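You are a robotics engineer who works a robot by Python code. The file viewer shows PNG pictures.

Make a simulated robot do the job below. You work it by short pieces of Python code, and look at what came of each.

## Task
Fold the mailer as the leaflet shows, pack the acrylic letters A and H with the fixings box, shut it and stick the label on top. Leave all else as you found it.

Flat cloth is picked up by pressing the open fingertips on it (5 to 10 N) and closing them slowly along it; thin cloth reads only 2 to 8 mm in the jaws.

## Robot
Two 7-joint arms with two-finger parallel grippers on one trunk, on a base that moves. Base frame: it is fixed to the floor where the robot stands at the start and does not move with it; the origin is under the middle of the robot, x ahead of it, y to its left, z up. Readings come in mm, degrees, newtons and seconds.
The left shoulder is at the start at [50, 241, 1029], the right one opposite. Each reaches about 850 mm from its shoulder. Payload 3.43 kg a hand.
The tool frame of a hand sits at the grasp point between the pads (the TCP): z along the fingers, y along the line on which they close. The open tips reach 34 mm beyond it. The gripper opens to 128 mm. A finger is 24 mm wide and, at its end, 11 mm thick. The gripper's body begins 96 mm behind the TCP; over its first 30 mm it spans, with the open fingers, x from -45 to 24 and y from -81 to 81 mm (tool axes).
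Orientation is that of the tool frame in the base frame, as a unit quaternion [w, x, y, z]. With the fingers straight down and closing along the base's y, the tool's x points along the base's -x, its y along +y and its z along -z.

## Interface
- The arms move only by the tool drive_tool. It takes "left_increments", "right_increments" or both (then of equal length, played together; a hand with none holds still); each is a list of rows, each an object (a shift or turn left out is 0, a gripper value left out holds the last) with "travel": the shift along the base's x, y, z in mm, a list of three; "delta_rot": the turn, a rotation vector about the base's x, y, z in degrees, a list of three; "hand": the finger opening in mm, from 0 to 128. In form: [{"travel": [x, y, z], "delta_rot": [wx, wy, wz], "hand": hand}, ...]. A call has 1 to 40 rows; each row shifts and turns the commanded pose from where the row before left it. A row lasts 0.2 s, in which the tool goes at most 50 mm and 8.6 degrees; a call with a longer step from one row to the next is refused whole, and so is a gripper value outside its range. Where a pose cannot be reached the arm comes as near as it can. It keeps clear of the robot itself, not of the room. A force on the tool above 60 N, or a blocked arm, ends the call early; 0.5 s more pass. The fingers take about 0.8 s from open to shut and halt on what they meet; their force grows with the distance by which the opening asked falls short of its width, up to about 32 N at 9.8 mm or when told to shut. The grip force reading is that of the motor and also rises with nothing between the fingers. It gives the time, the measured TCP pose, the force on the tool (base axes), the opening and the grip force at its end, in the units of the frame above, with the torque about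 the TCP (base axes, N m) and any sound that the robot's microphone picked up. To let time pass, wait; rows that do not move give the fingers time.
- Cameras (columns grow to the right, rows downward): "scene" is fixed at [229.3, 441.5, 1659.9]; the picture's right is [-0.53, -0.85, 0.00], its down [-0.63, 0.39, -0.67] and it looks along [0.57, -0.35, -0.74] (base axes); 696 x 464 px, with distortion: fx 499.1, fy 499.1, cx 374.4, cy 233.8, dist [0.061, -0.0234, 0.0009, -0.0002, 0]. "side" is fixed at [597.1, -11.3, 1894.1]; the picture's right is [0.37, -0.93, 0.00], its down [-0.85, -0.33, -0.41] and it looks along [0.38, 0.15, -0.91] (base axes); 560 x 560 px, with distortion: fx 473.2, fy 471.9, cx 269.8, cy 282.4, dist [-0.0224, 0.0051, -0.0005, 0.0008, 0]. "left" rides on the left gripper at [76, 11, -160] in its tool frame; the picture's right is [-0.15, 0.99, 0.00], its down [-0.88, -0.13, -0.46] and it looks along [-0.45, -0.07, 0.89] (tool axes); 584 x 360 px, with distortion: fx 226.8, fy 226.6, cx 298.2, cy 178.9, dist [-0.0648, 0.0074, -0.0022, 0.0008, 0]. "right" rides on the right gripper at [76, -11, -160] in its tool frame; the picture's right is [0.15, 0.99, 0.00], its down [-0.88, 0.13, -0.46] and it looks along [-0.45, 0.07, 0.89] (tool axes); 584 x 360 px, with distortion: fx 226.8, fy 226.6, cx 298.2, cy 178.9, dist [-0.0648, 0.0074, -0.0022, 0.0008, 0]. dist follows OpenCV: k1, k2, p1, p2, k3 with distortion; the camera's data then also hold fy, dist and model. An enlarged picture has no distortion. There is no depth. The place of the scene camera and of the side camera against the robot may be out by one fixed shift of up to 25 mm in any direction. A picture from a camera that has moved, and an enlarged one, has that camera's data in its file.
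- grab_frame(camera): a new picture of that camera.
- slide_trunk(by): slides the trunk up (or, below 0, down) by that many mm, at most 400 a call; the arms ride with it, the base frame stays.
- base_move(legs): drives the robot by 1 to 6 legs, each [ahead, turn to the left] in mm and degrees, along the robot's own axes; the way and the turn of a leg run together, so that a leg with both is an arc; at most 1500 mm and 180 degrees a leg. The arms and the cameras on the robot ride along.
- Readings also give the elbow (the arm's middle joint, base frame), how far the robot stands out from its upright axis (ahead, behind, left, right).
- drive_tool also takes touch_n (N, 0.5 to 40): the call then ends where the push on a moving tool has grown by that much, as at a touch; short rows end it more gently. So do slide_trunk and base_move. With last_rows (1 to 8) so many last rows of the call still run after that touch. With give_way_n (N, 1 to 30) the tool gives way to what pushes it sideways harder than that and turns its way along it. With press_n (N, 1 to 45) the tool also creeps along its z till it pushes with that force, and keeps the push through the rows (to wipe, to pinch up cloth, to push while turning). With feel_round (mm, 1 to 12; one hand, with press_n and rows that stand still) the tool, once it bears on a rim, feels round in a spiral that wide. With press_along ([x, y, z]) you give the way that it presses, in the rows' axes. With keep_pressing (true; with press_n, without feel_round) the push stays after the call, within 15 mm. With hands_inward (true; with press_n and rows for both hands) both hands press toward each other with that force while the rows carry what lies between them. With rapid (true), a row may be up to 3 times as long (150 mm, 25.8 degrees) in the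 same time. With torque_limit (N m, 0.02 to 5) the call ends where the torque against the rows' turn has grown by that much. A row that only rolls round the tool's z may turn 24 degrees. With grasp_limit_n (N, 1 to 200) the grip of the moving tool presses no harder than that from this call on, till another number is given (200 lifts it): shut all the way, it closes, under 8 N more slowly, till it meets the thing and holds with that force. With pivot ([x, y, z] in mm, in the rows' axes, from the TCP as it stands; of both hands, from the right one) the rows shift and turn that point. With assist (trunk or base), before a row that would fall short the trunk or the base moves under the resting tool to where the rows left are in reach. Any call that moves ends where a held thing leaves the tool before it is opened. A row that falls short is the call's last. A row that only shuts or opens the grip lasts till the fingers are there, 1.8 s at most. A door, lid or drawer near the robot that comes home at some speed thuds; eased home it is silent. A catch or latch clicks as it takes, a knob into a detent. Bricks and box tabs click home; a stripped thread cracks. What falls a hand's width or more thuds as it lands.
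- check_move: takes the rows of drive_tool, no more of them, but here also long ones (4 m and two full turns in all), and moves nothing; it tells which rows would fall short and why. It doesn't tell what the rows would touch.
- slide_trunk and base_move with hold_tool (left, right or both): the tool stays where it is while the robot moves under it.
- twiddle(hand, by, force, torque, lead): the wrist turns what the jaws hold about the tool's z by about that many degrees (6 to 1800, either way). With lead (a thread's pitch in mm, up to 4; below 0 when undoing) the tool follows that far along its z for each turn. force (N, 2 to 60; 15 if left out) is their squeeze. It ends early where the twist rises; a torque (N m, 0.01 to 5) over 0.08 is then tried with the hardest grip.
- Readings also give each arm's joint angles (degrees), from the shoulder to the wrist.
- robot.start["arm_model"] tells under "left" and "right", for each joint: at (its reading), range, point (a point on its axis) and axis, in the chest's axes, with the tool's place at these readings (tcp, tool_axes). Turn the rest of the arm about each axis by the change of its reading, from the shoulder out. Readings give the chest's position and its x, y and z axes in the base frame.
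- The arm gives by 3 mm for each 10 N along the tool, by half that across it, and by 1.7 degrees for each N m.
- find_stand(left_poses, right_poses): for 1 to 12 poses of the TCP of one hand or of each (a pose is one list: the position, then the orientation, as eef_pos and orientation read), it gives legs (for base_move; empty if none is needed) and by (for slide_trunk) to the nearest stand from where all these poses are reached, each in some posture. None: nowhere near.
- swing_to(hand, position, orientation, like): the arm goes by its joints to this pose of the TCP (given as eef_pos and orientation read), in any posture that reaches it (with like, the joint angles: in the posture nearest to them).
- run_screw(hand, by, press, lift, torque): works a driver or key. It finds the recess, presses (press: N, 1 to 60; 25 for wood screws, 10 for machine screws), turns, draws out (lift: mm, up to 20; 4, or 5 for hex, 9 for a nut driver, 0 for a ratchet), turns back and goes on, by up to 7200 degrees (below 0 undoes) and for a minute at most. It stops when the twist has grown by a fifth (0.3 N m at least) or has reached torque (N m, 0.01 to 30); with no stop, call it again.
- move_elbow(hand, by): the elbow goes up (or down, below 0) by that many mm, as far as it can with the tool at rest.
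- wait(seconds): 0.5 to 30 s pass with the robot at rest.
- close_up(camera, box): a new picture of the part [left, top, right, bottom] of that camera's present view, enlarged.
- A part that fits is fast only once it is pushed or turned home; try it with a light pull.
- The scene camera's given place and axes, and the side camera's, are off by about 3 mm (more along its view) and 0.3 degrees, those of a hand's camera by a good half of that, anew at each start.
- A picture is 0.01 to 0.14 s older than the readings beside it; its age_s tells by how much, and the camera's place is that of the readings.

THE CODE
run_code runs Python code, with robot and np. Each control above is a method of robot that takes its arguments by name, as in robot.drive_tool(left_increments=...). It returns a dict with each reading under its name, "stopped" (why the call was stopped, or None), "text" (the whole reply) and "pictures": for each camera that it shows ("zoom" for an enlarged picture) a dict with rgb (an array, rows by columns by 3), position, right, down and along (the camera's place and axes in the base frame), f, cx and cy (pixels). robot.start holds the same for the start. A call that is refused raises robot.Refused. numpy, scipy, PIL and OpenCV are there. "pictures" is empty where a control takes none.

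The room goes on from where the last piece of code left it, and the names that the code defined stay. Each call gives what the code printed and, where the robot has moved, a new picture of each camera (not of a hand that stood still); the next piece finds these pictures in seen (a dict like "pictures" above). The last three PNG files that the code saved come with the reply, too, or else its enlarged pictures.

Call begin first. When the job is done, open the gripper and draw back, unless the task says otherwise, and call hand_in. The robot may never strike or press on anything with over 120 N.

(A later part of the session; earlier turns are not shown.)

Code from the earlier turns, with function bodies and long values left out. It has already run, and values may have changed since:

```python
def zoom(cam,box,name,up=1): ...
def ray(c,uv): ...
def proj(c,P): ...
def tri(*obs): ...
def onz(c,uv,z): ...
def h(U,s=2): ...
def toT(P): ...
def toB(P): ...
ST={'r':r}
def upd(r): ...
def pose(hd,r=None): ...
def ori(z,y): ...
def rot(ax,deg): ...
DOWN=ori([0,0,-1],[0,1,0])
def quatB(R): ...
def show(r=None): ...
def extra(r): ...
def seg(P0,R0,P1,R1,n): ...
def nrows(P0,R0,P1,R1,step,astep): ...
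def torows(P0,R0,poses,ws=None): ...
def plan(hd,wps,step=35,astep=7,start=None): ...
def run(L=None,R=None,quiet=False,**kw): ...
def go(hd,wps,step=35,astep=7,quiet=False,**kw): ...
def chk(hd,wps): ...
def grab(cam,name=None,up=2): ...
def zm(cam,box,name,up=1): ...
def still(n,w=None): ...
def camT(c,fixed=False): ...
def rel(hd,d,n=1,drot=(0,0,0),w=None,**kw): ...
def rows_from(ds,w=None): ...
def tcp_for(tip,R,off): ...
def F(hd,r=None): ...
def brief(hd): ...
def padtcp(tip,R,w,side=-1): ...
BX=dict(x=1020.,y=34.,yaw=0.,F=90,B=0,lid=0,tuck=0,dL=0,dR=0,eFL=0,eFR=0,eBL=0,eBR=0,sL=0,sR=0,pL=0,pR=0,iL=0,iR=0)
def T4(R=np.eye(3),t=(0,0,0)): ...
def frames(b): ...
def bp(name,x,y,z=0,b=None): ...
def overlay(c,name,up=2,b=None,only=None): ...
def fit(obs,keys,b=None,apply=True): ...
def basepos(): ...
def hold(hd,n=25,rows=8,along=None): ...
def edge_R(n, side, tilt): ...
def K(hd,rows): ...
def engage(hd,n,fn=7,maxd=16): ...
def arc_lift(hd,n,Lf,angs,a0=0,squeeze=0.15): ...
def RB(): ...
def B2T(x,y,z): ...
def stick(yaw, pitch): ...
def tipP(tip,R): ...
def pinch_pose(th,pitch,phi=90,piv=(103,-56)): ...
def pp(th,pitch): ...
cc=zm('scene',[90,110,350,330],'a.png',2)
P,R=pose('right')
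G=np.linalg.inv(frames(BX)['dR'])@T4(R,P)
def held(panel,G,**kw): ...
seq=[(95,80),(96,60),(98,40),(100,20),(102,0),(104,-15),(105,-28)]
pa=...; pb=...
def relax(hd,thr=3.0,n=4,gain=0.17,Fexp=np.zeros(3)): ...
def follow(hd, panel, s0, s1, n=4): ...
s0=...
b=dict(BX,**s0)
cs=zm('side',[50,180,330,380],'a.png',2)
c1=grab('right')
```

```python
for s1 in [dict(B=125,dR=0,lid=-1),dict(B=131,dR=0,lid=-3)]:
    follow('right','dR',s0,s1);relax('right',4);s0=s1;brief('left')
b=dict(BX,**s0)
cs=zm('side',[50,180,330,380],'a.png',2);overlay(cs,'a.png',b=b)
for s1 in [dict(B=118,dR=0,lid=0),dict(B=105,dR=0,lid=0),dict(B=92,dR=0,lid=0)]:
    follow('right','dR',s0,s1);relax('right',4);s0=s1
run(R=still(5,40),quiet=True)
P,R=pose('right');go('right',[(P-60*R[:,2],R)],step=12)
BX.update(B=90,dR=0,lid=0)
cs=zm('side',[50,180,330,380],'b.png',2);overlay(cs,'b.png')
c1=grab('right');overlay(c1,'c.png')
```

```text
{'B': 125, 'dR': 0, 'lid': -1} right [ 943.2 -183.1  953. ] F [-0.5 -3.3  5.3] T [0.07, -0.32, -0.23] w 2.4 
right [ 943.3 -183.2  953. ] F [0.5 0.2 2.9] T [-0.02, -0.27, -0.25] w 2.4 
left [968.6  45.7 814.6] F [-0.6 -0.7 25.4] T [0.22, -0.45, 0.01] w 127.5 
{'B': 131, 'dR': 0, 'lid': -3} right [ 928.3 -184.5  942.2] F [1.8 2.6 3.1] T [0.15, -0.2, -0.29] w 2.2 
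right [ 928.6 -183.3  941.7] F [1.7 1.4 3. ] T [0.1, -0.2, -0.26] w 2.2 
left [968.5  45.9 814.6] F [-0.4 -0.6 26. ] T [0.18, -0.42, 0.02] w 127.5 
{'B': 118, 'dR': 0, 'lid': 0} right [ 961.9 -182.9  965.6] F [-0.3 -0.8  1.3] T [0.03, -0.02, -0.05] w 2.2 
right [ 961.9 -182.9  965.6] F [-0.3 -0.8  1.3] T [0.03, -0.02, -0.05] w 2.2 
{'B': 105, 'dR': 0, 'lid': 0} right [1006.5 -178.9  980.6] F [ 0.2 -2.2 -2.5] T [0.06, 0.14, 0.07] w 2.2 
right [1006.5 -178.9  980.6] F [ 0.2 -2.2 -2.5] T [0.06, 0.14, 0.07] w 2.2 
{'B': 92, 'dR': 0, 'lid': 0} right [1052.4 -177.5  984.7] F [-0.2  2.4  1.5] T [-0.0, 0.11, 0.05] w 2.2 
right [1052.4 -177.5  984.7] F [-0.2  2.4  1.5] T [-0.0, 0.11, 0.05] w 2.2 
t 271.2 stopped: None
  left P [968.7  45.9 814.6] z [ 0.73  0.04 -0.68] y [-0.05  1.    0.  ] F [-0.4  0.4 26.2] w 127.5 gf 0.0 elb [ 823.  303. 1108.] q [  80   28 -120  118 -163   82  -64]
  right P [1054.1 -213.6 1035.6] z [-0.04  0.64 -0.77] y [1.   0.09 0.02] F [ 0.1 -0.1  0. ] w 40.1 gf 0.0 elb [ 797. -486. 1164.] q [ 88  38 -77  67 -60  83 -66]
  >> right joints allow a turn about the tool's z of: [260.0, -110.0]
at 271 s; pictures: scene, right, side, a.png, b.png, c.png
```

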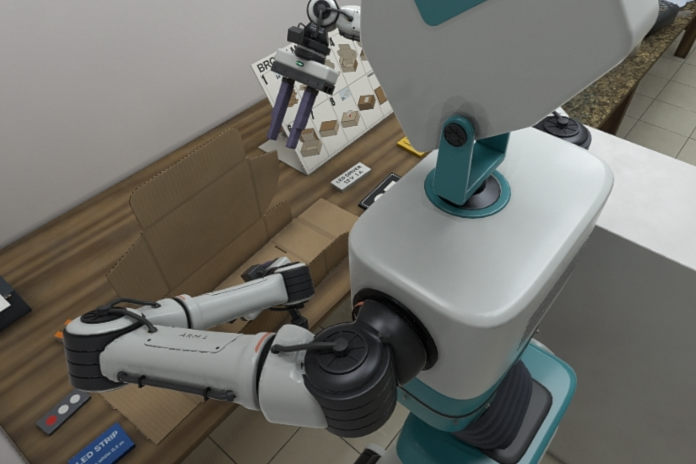

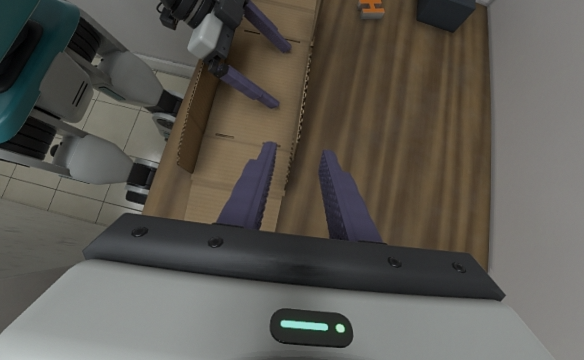

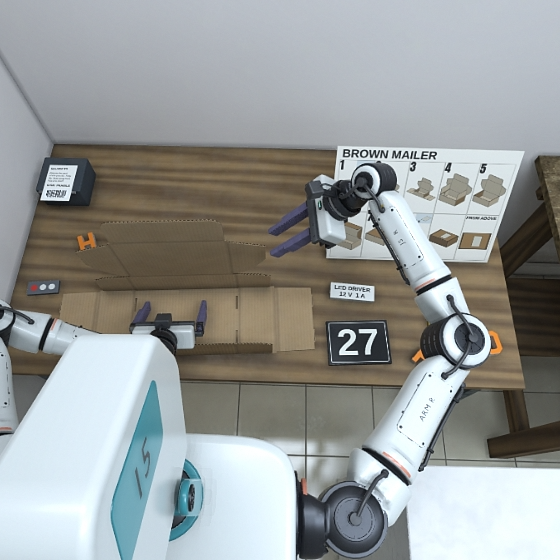

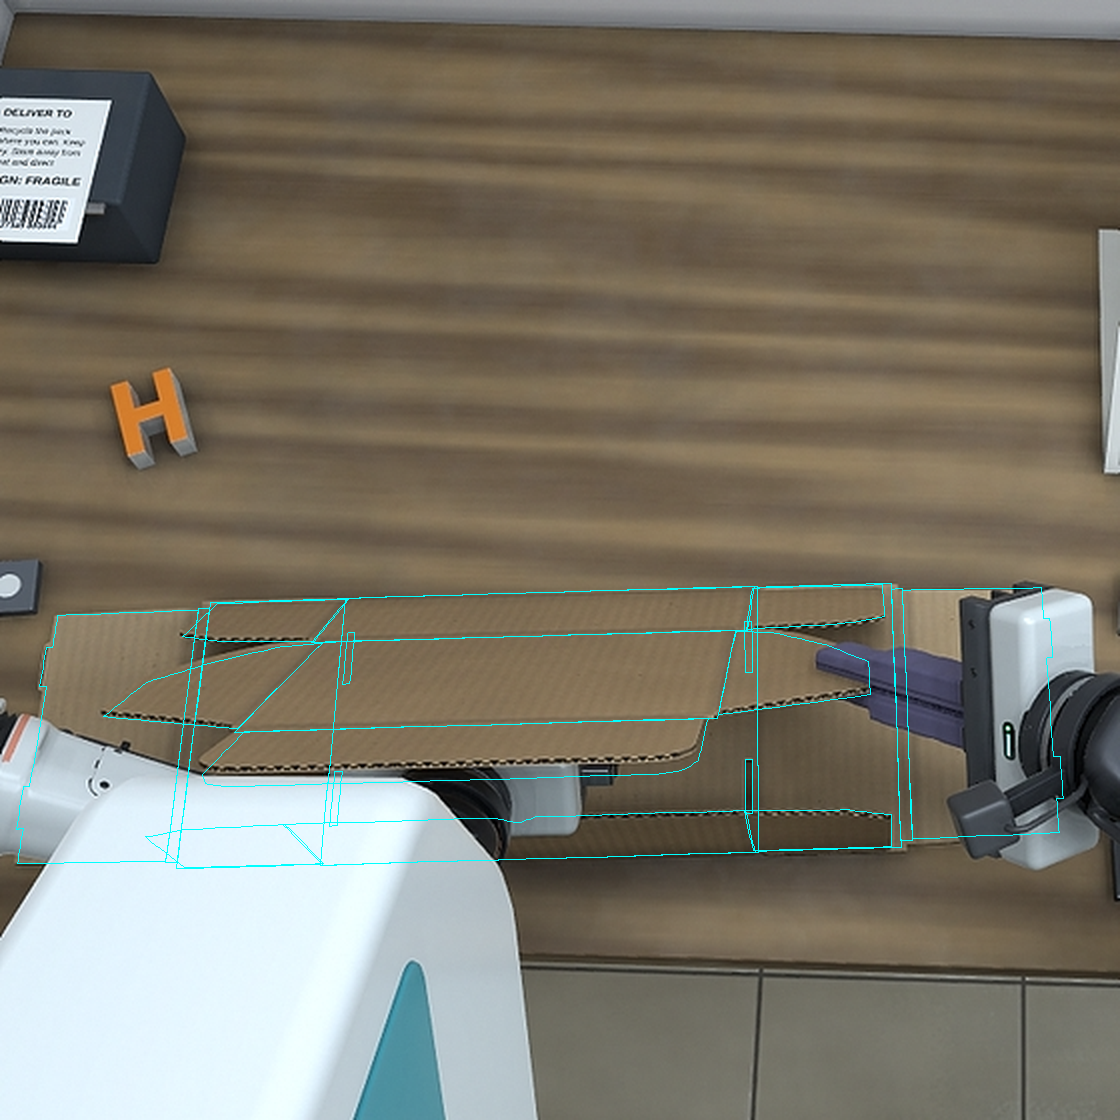

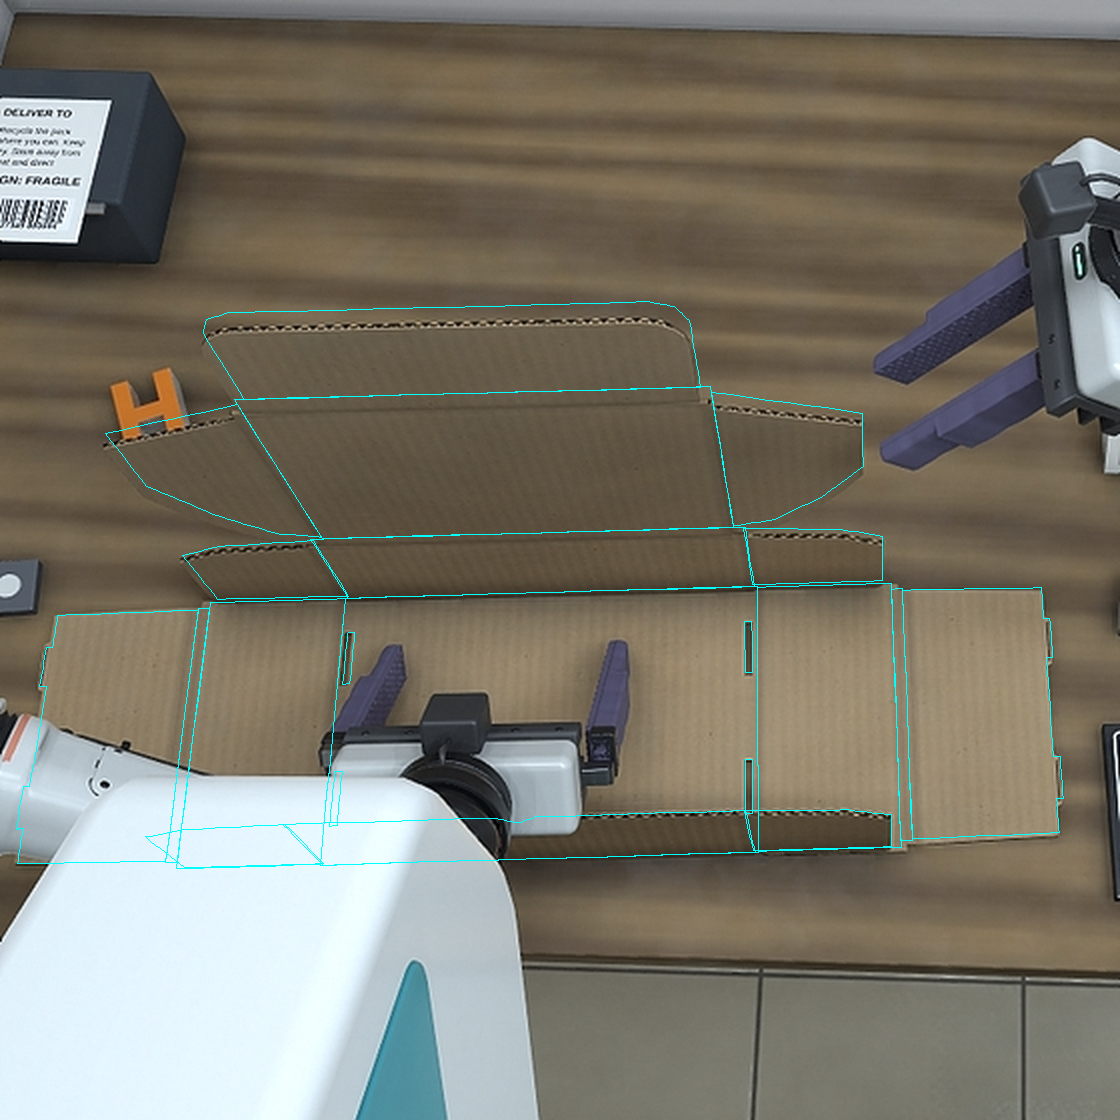

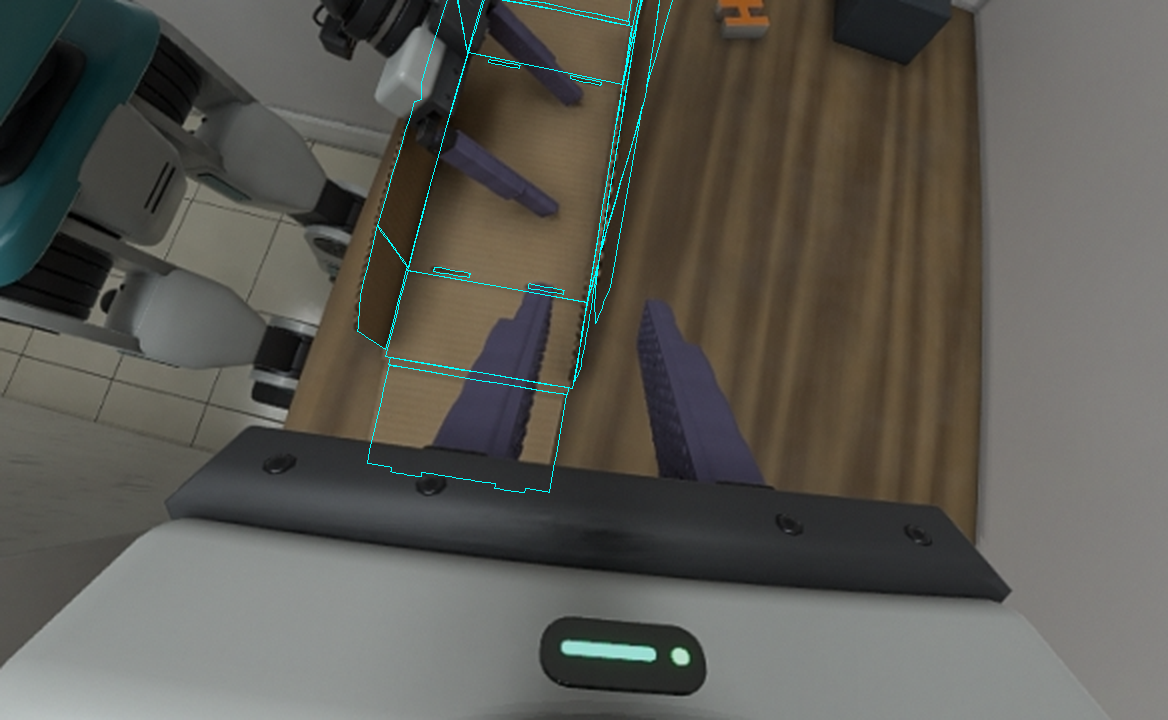

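```python
BX.update(B=92)
def ear_tip(fb,s,e,rad=66,off=12,z=24):
    # fb=+1 back, -1 front; s=+1 left, -1 right
    e=np.radians(e);hx=fb*87.5;hy=s*130
    return B2T(hx-fb*rad*np.sin(e)+fb*off*np.cos(e),hy+s*rad*np.cos(e)+s*off*np.sin(e),z)
R0_=stick(0,48)
go('right',[(tipP(B2T(100,-245,180),R0_),R0_,0),(tipP(B2T(110,-240,60),R0_),R0_),(tipP(ear_tip(1,-1,0,66,20),R0_),R0_)],step=20,grasp_limit_n=200)
w=[]
for e in range(0,113,8):
    R=stick(np.clip((e-25)*0.5,0,35),48);w.append((tipP(ear_tip(1,-1,e),R),R))
go('right',w[:8],step=6,astep=4,quiet=True);run(R=still(3),quiet=True);brief('right')
go('right',w[8:],step=6,astep=4,quiet=True);run(R=still(3));
cs=zm('side',[180,230,330,380],'a.png',2);overlay(cs,'a.png',b=dict(BX,eBR=112))
go('right',[(tipP(ear_tip(1,-1,e),R),R) for e in (100,88,76,68)],step=8,quiet=True)
go('right',[(tipP(B2T(20,-190,110),R),R)],step=15,quiet=True)
BX['eBR']=86
cs=zm('side',[180,230,330,380],'b.png',2);overlay(cs,'b.png')
c1=grab('right');overlay(c1,'c.png')
```

```text
t 274.2 stopped: None
  left P [968.8  45.8 814.6] z [ 0.73  0.04 -0.68] y [-0.05  1.    0.  ] F [-0.   0.9 25.1] w 127.5 gf 0.0 elb [ 824.  305. 1107.] q [  79   28 -120  118 -163   81  -64]
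  right P [1079.4 -193.5  830. ] z [-0.04  0.67 -0.75] y [1.   0.06 0.  ] F [ 0.2 -0.2  0.5] w 0.0 gf 24.2 elb [ 807. -431. 1074.] q [ 69  28 -79  48 -62  70 -86]
  >> right joints allow a turn about the tool's z of: [270.0, -90.0]
right [1000.9 -177.7  831.6] F [ 2.6 -5.   1.1] T [-0.1, -0.05, -0.06] w 0.0 
t 282.6 stopped: None
  left P [962.4  48.7 816.4] z [ 0.72  0.02 -0.69] y [-0.04  1.   -0.01] F [-11.3  11.2  25.7] w 125.9 gf 0.1 elb [ 820.  313. 1109.] q [  80   30 -120  120 -162   81  -64]
  right P [ 979.3 -119.9  831.6] z [ 0.36  0.56 -0.74] y [ 0.85 -0.52  0.01] F [  9.6 -19.7   4.5] w 0.0 gf 24.0 elb [ 761. -510. 1081.] q [  70   45  -95  108 -120   36   13]
  >> right joints allow a turn about the tool's z of: [210.0, -250.0]
at 286 s; pictures: scene, right, side, a.png, b.png, c.png
```

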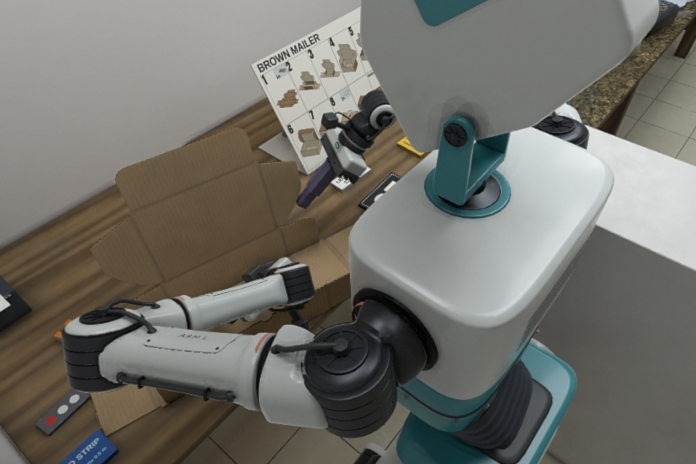

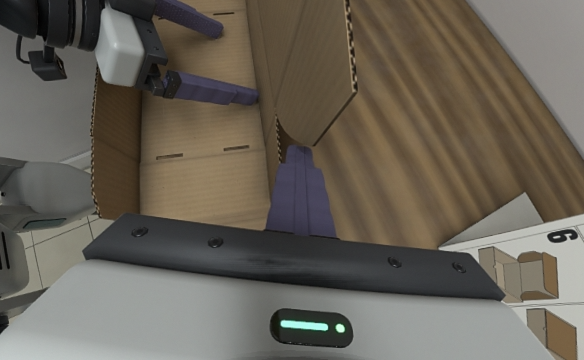

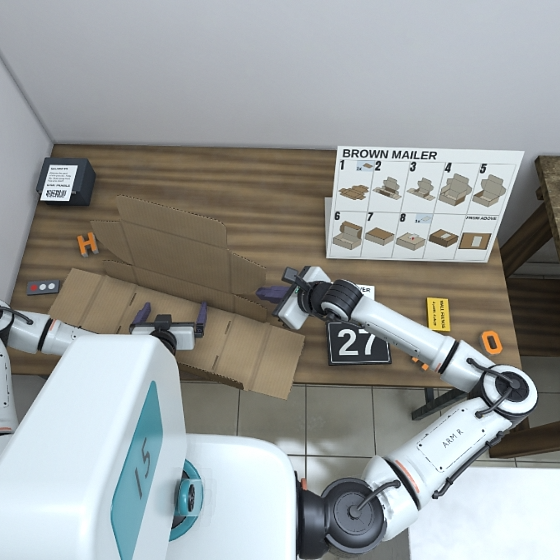

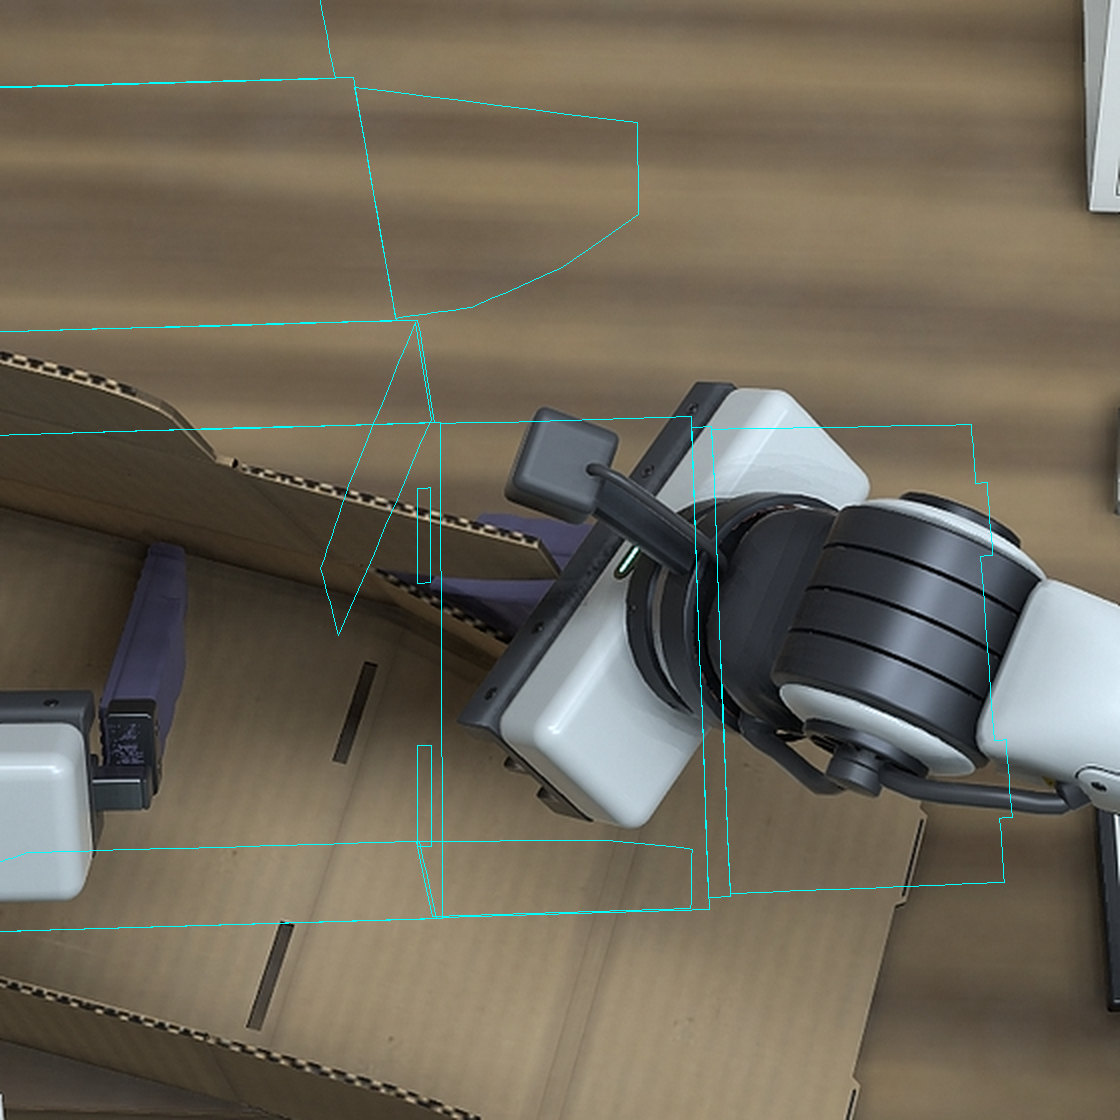

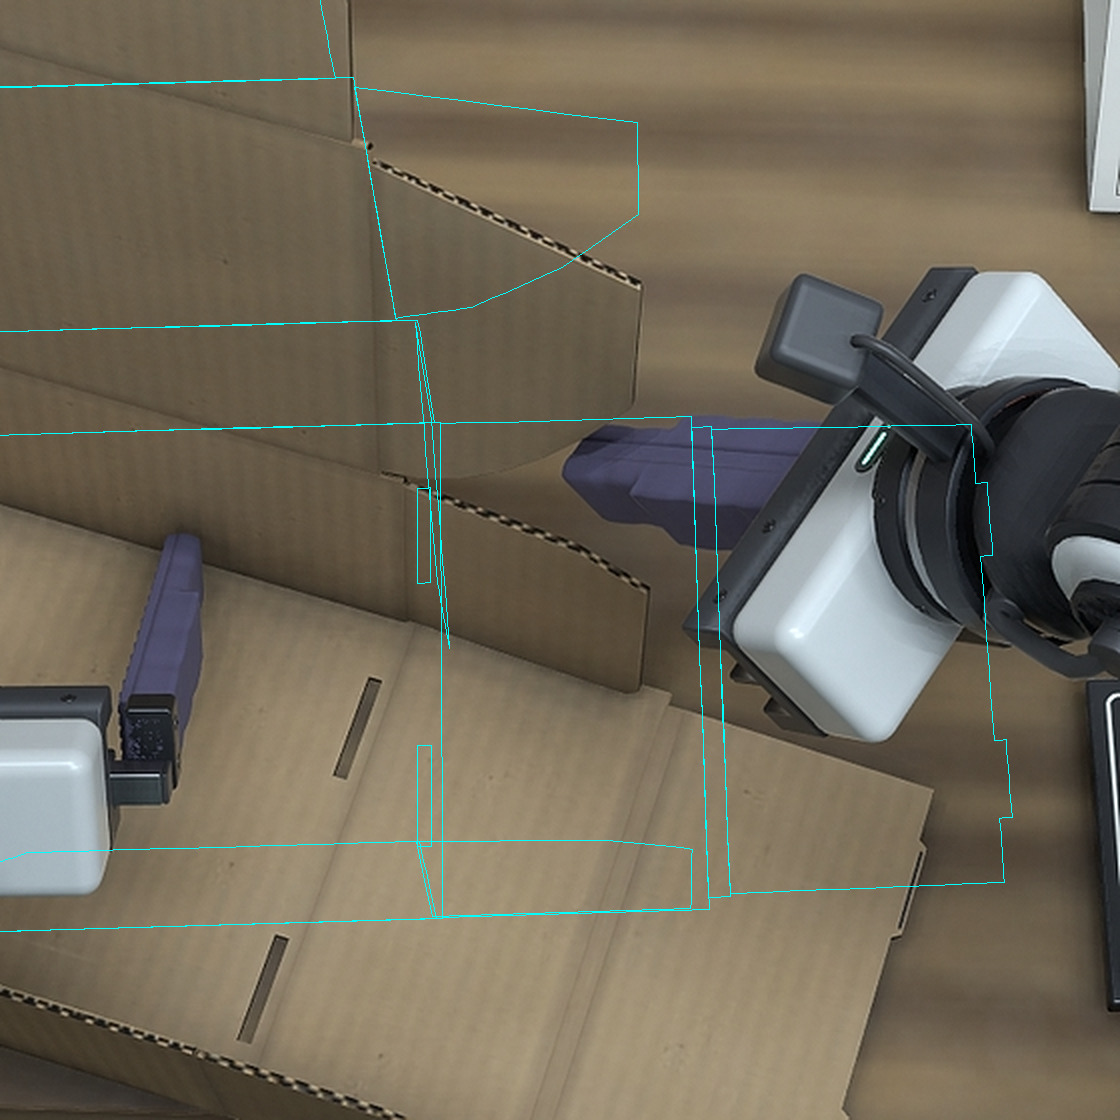

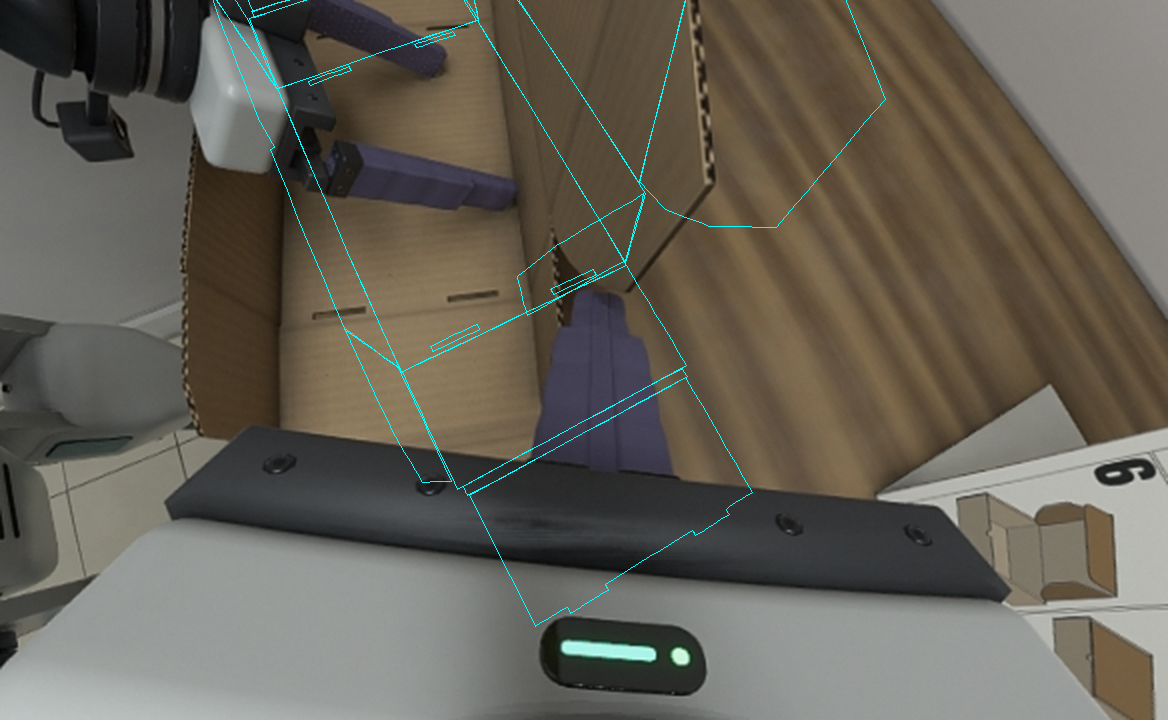

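```python
show()
P,R=pose('right');go('right',[(P-50*R[:,2]+[0,-20,20],R)],step=12)
cs=zm('side',[10,170,340,420],'a.png',2)
cc=zm('scene',[20,110,380,464],'b.png',2)
c1=grab('right','c.png')
```

```text
t 286.5 stopped: None
  left P [965.5  43.6 815.4] z [ 0.73  0.03 -0.69] y [-0.04  1.    0.  ] F [-3.9 -0.2 25.1] w 127.4 gf 0.2 elb [ 826.  306. 1107.] q [  80   28 -120  119 -163   81  -64]
  right P [ 976.2 -183.4  916. ] z [ 0.35  0.57 -0.74] y [ 0.85 -0.53 -0.  ] F [-1.3 -0.1  0.3] w 0.0 gf 24.2 elb [ 719. -558. 1132.] q [ 80  58 -92 115 -99  40  -1]
  >> right joints allow a turn about the tool's z of: [170.0, -170.0]
t 288.3 stopped: None
  left P [965.5  43.6 815.4] z [ 0.73  0.03 -0.69] y [-0.04  1.    0.  ] F [-3.8  0.2 24.9] w 127.4 gf 0.0 elb [ 826.  306. 1107.] q [  80   28 -120  119 -163   81  -64]
  right P [ 958.4 -234.2  972.1] z [ 0.35  0.57 -0.74] y [ 0.85 -0.53 -0.  ] F [ 0.8 -0.3 -0.4] w 0.0 gf 24.0 elb [ 670. -586. 1153.] q [ 84  69 -87 120 -86  47 -10]
  >> right joints allow a turn about the tool's z of: [180.0, -160.0]
at 288 s; pictures: scene, right, side, a.png, b.png, c.png
```

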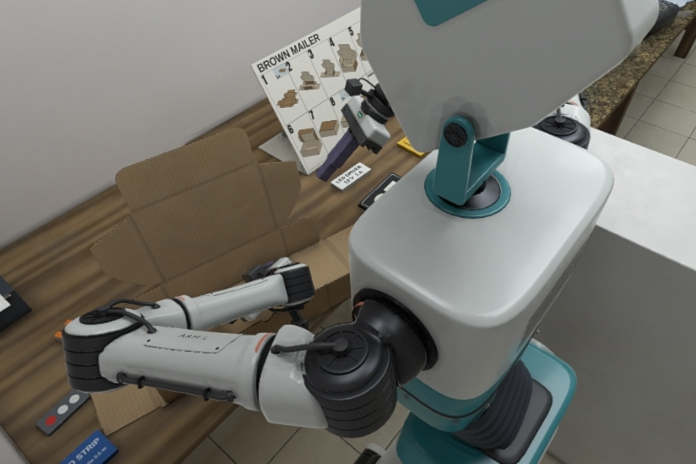

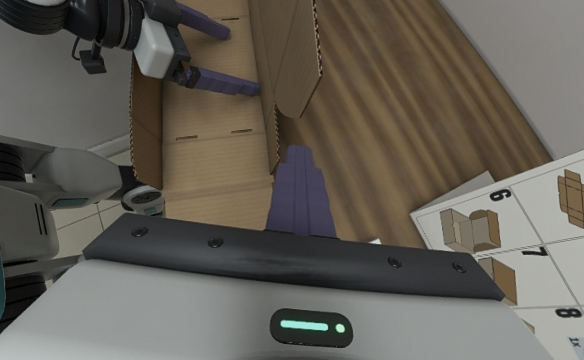

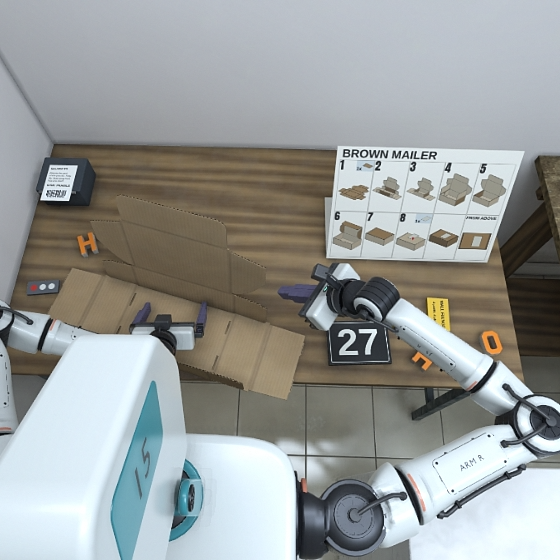

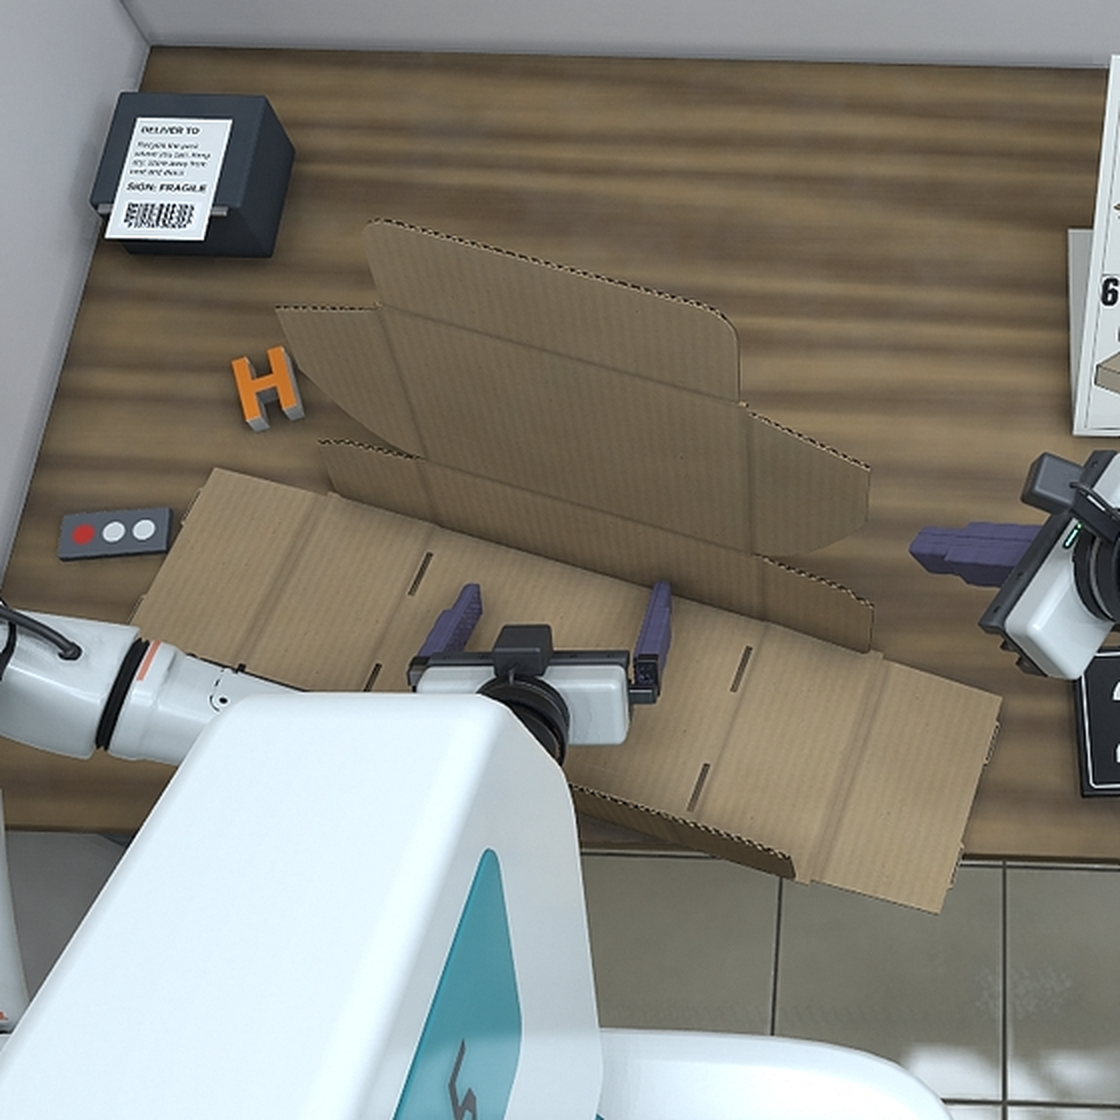

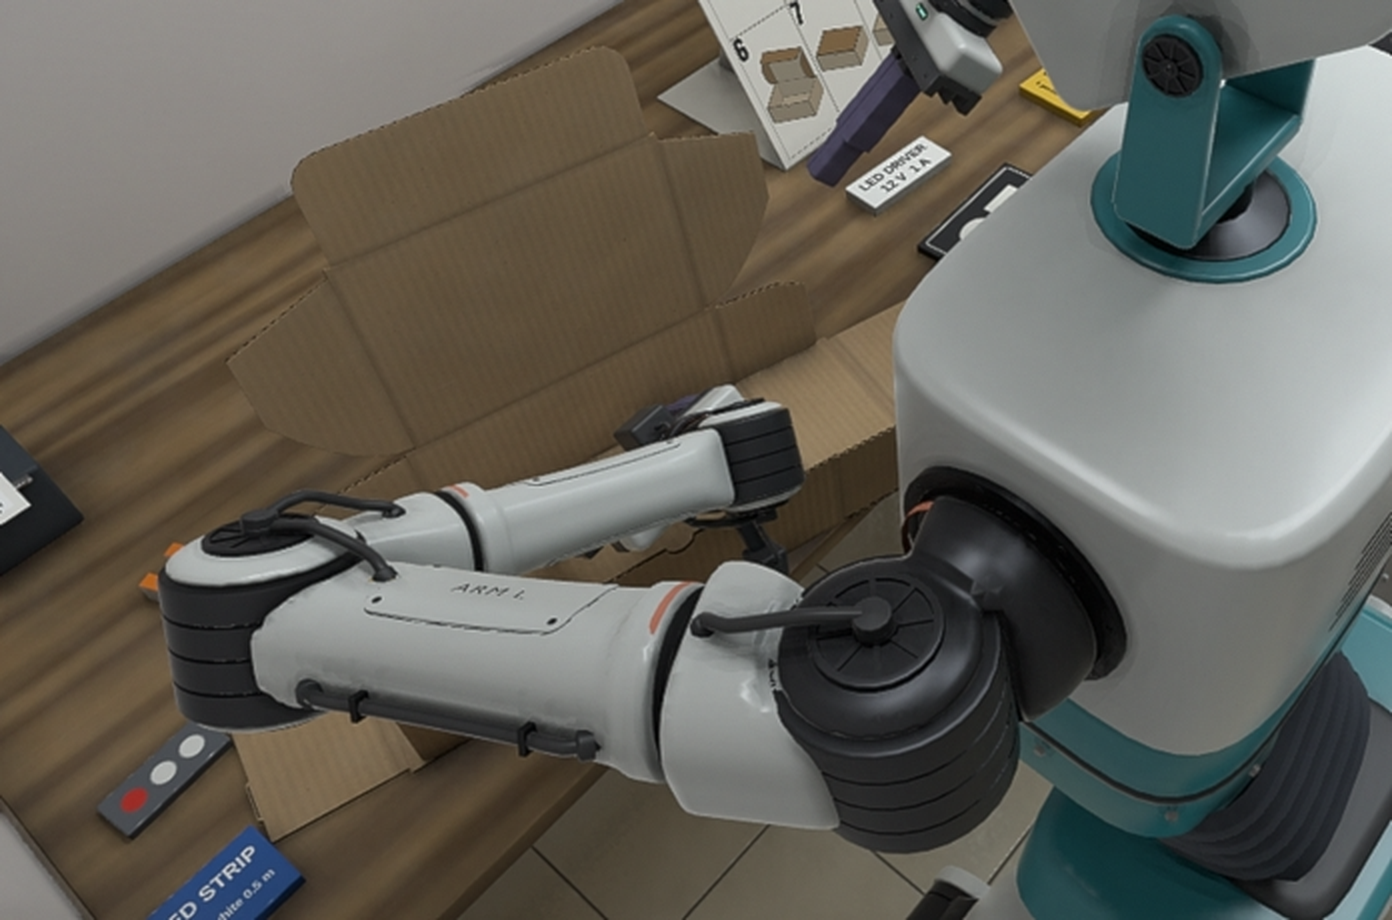

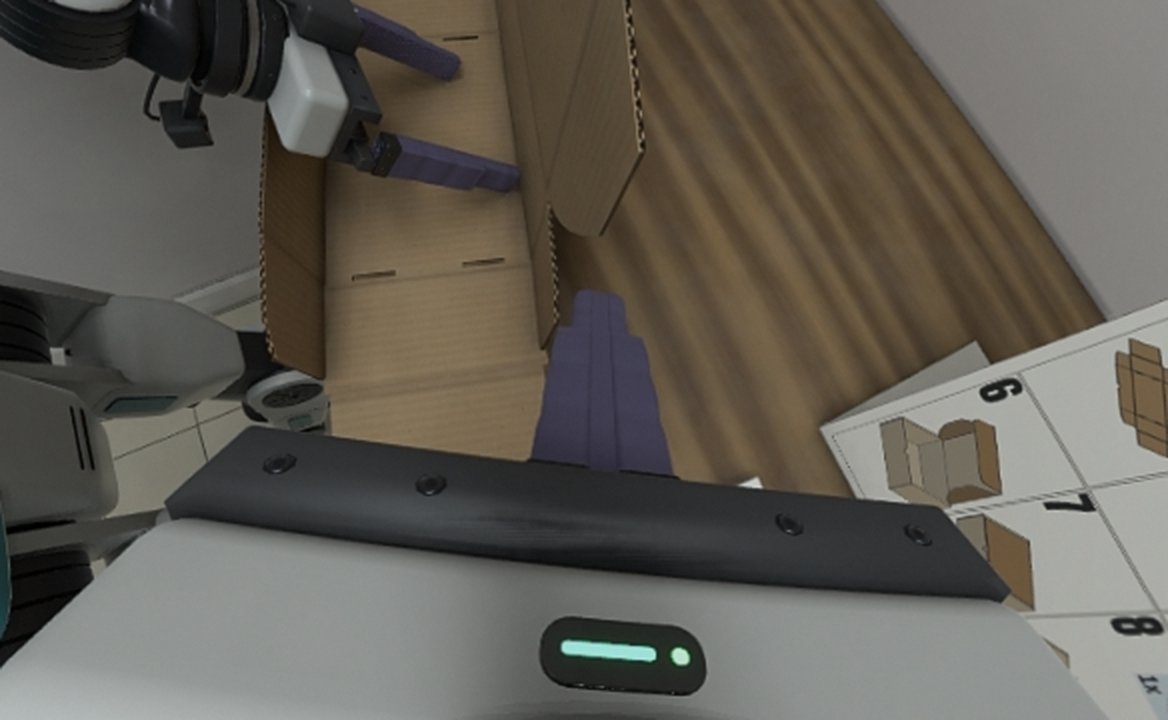

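```python
P,R=pose('left')
go('left',[(P+[-4,0,8],R),(P+[-25,0,45],R)],step=6,quiet=True);brief('left')
RLv=rot('z',-16)@DOWN
go('left',[(P+[-40,0,90],R),([880,70,930],rot('y',-20)@DOWN),([860,75,935],rot('z',74)@DOWN,50)],step=25)
cs=zm('side',[10,170,340,420],'a.png',2)
cl=grab('left','b.png')
```

```text
left [941.   48.1 845.3] F [ 0.7  0.4 -0.3] T [0.02, 0.0, 0.04] w 127.4 
t 294.6 stopped: None
  left P [858.5  75.  937.5] z [ 0.  0. -1.] y [-0.96  0.28 -0.  ] F [ 0.  -0.9  1.2] w 49.9 gf 0.1 elb [ 793.  366. 1171.] q [ 93  42 -91 122 -88  90 -25]
  right P [ 959.6 -232.8  970.7] z [ 0.35  0.57 -0.75] y [ 0.85 -0.53 -0.  ] F [-0.2  0.2 -0.2] w 0.0 gf 24.1 elb [ 673. -590. 1147.] q [ 84  69 -86 120 -86  48 -10]
  >> left joints allow a turn about the tool's z of: [140.0, -200.0]
at 295 s; pictures: scene, left, side, a.png, b.png
```

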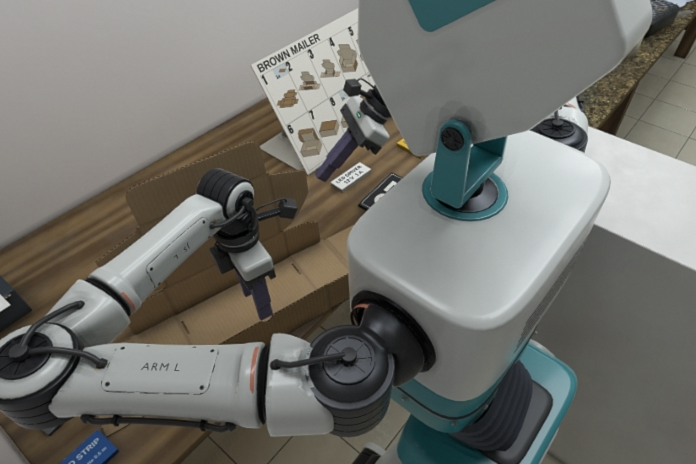

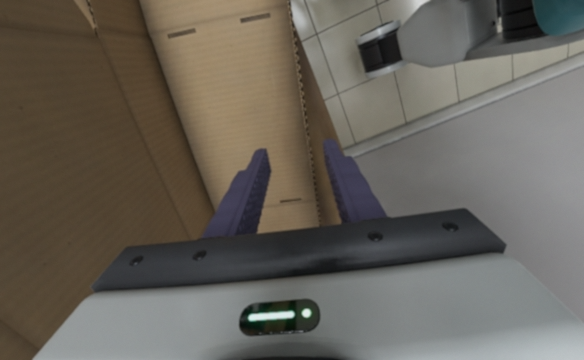

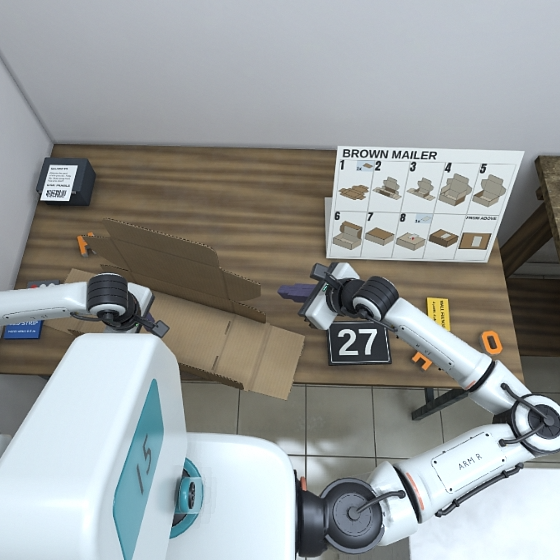

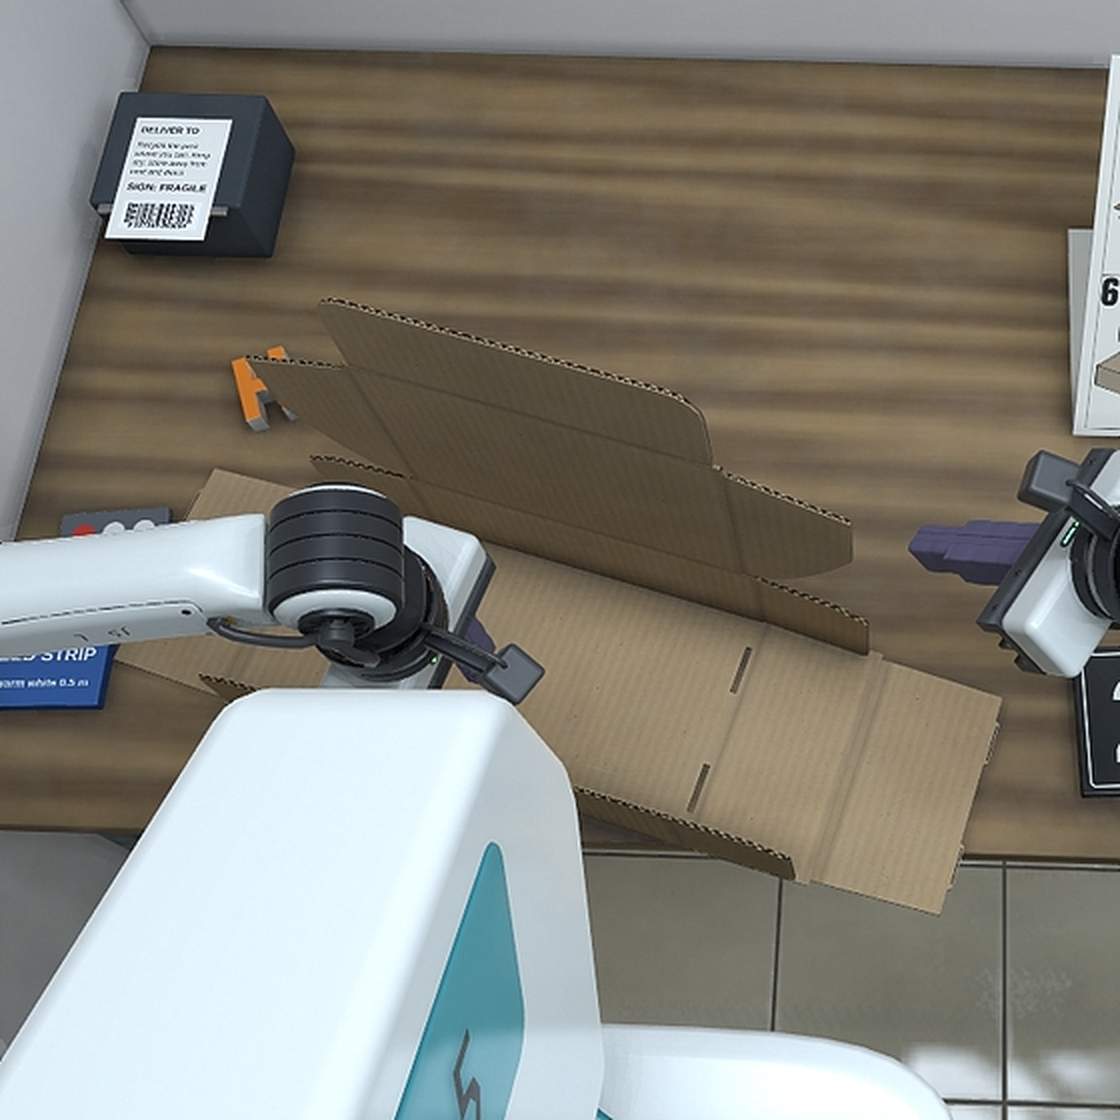

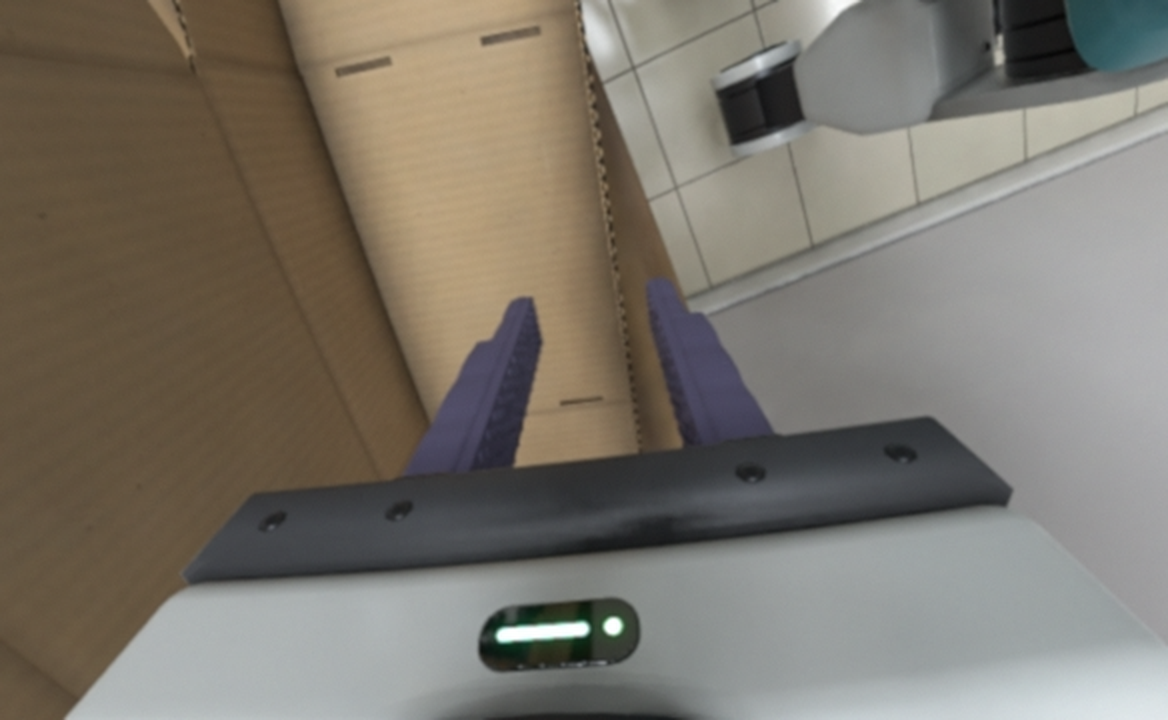

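```python
BX.update(x=930,y=25,yaw=-16,eBR=0)
fit([(cs,h((1001,698)),'iR',(82,-90)),(cs,h((939,913)),'iR',(-82,-90)),(cs,h((215,470)),'iL',(82,90)),(cs,h((749,648)),'base',(64,-127.2)),(cs,h((692,811)),'base',(-64,-127.2)),(cs,h((246,358)),'dL',(137,79)),(cs,h((718,466)),'lid',(169.5,-125)),(cs,h((868,622)),'eBR',(71,-84)),(cs,h((311,458)),'eBL',(71,84)),(cs,h((791,860)),'eFR',(-69,-84)),(cl,h((336,73)),'base',(64,-127.2)),(cl,h((540,31)),'base',(-64,-127.2))],['x','y','yaw','B','lid','F','eBR'])
overlay(cl,'b.png');overlay(cs,'a.png')
def RFW(): return RB()@rot('z',90)@DOWN
print(B2T(-88.5,40,0))
```

```text
{'x': 929.2, 'y': 50.2, 'yaw': -15.2, 'B': 90.6, 'lid': 0.0, 'F': 88.9, 'eBR': 2.9} res [1.9 1.6 1.1 0.4 0.9 0.7 3.7 0.2 0.3 0.3 2.7 1.6]
[854.3 112.  782. ]
at 295 s; pictures: b.png, a.png
```

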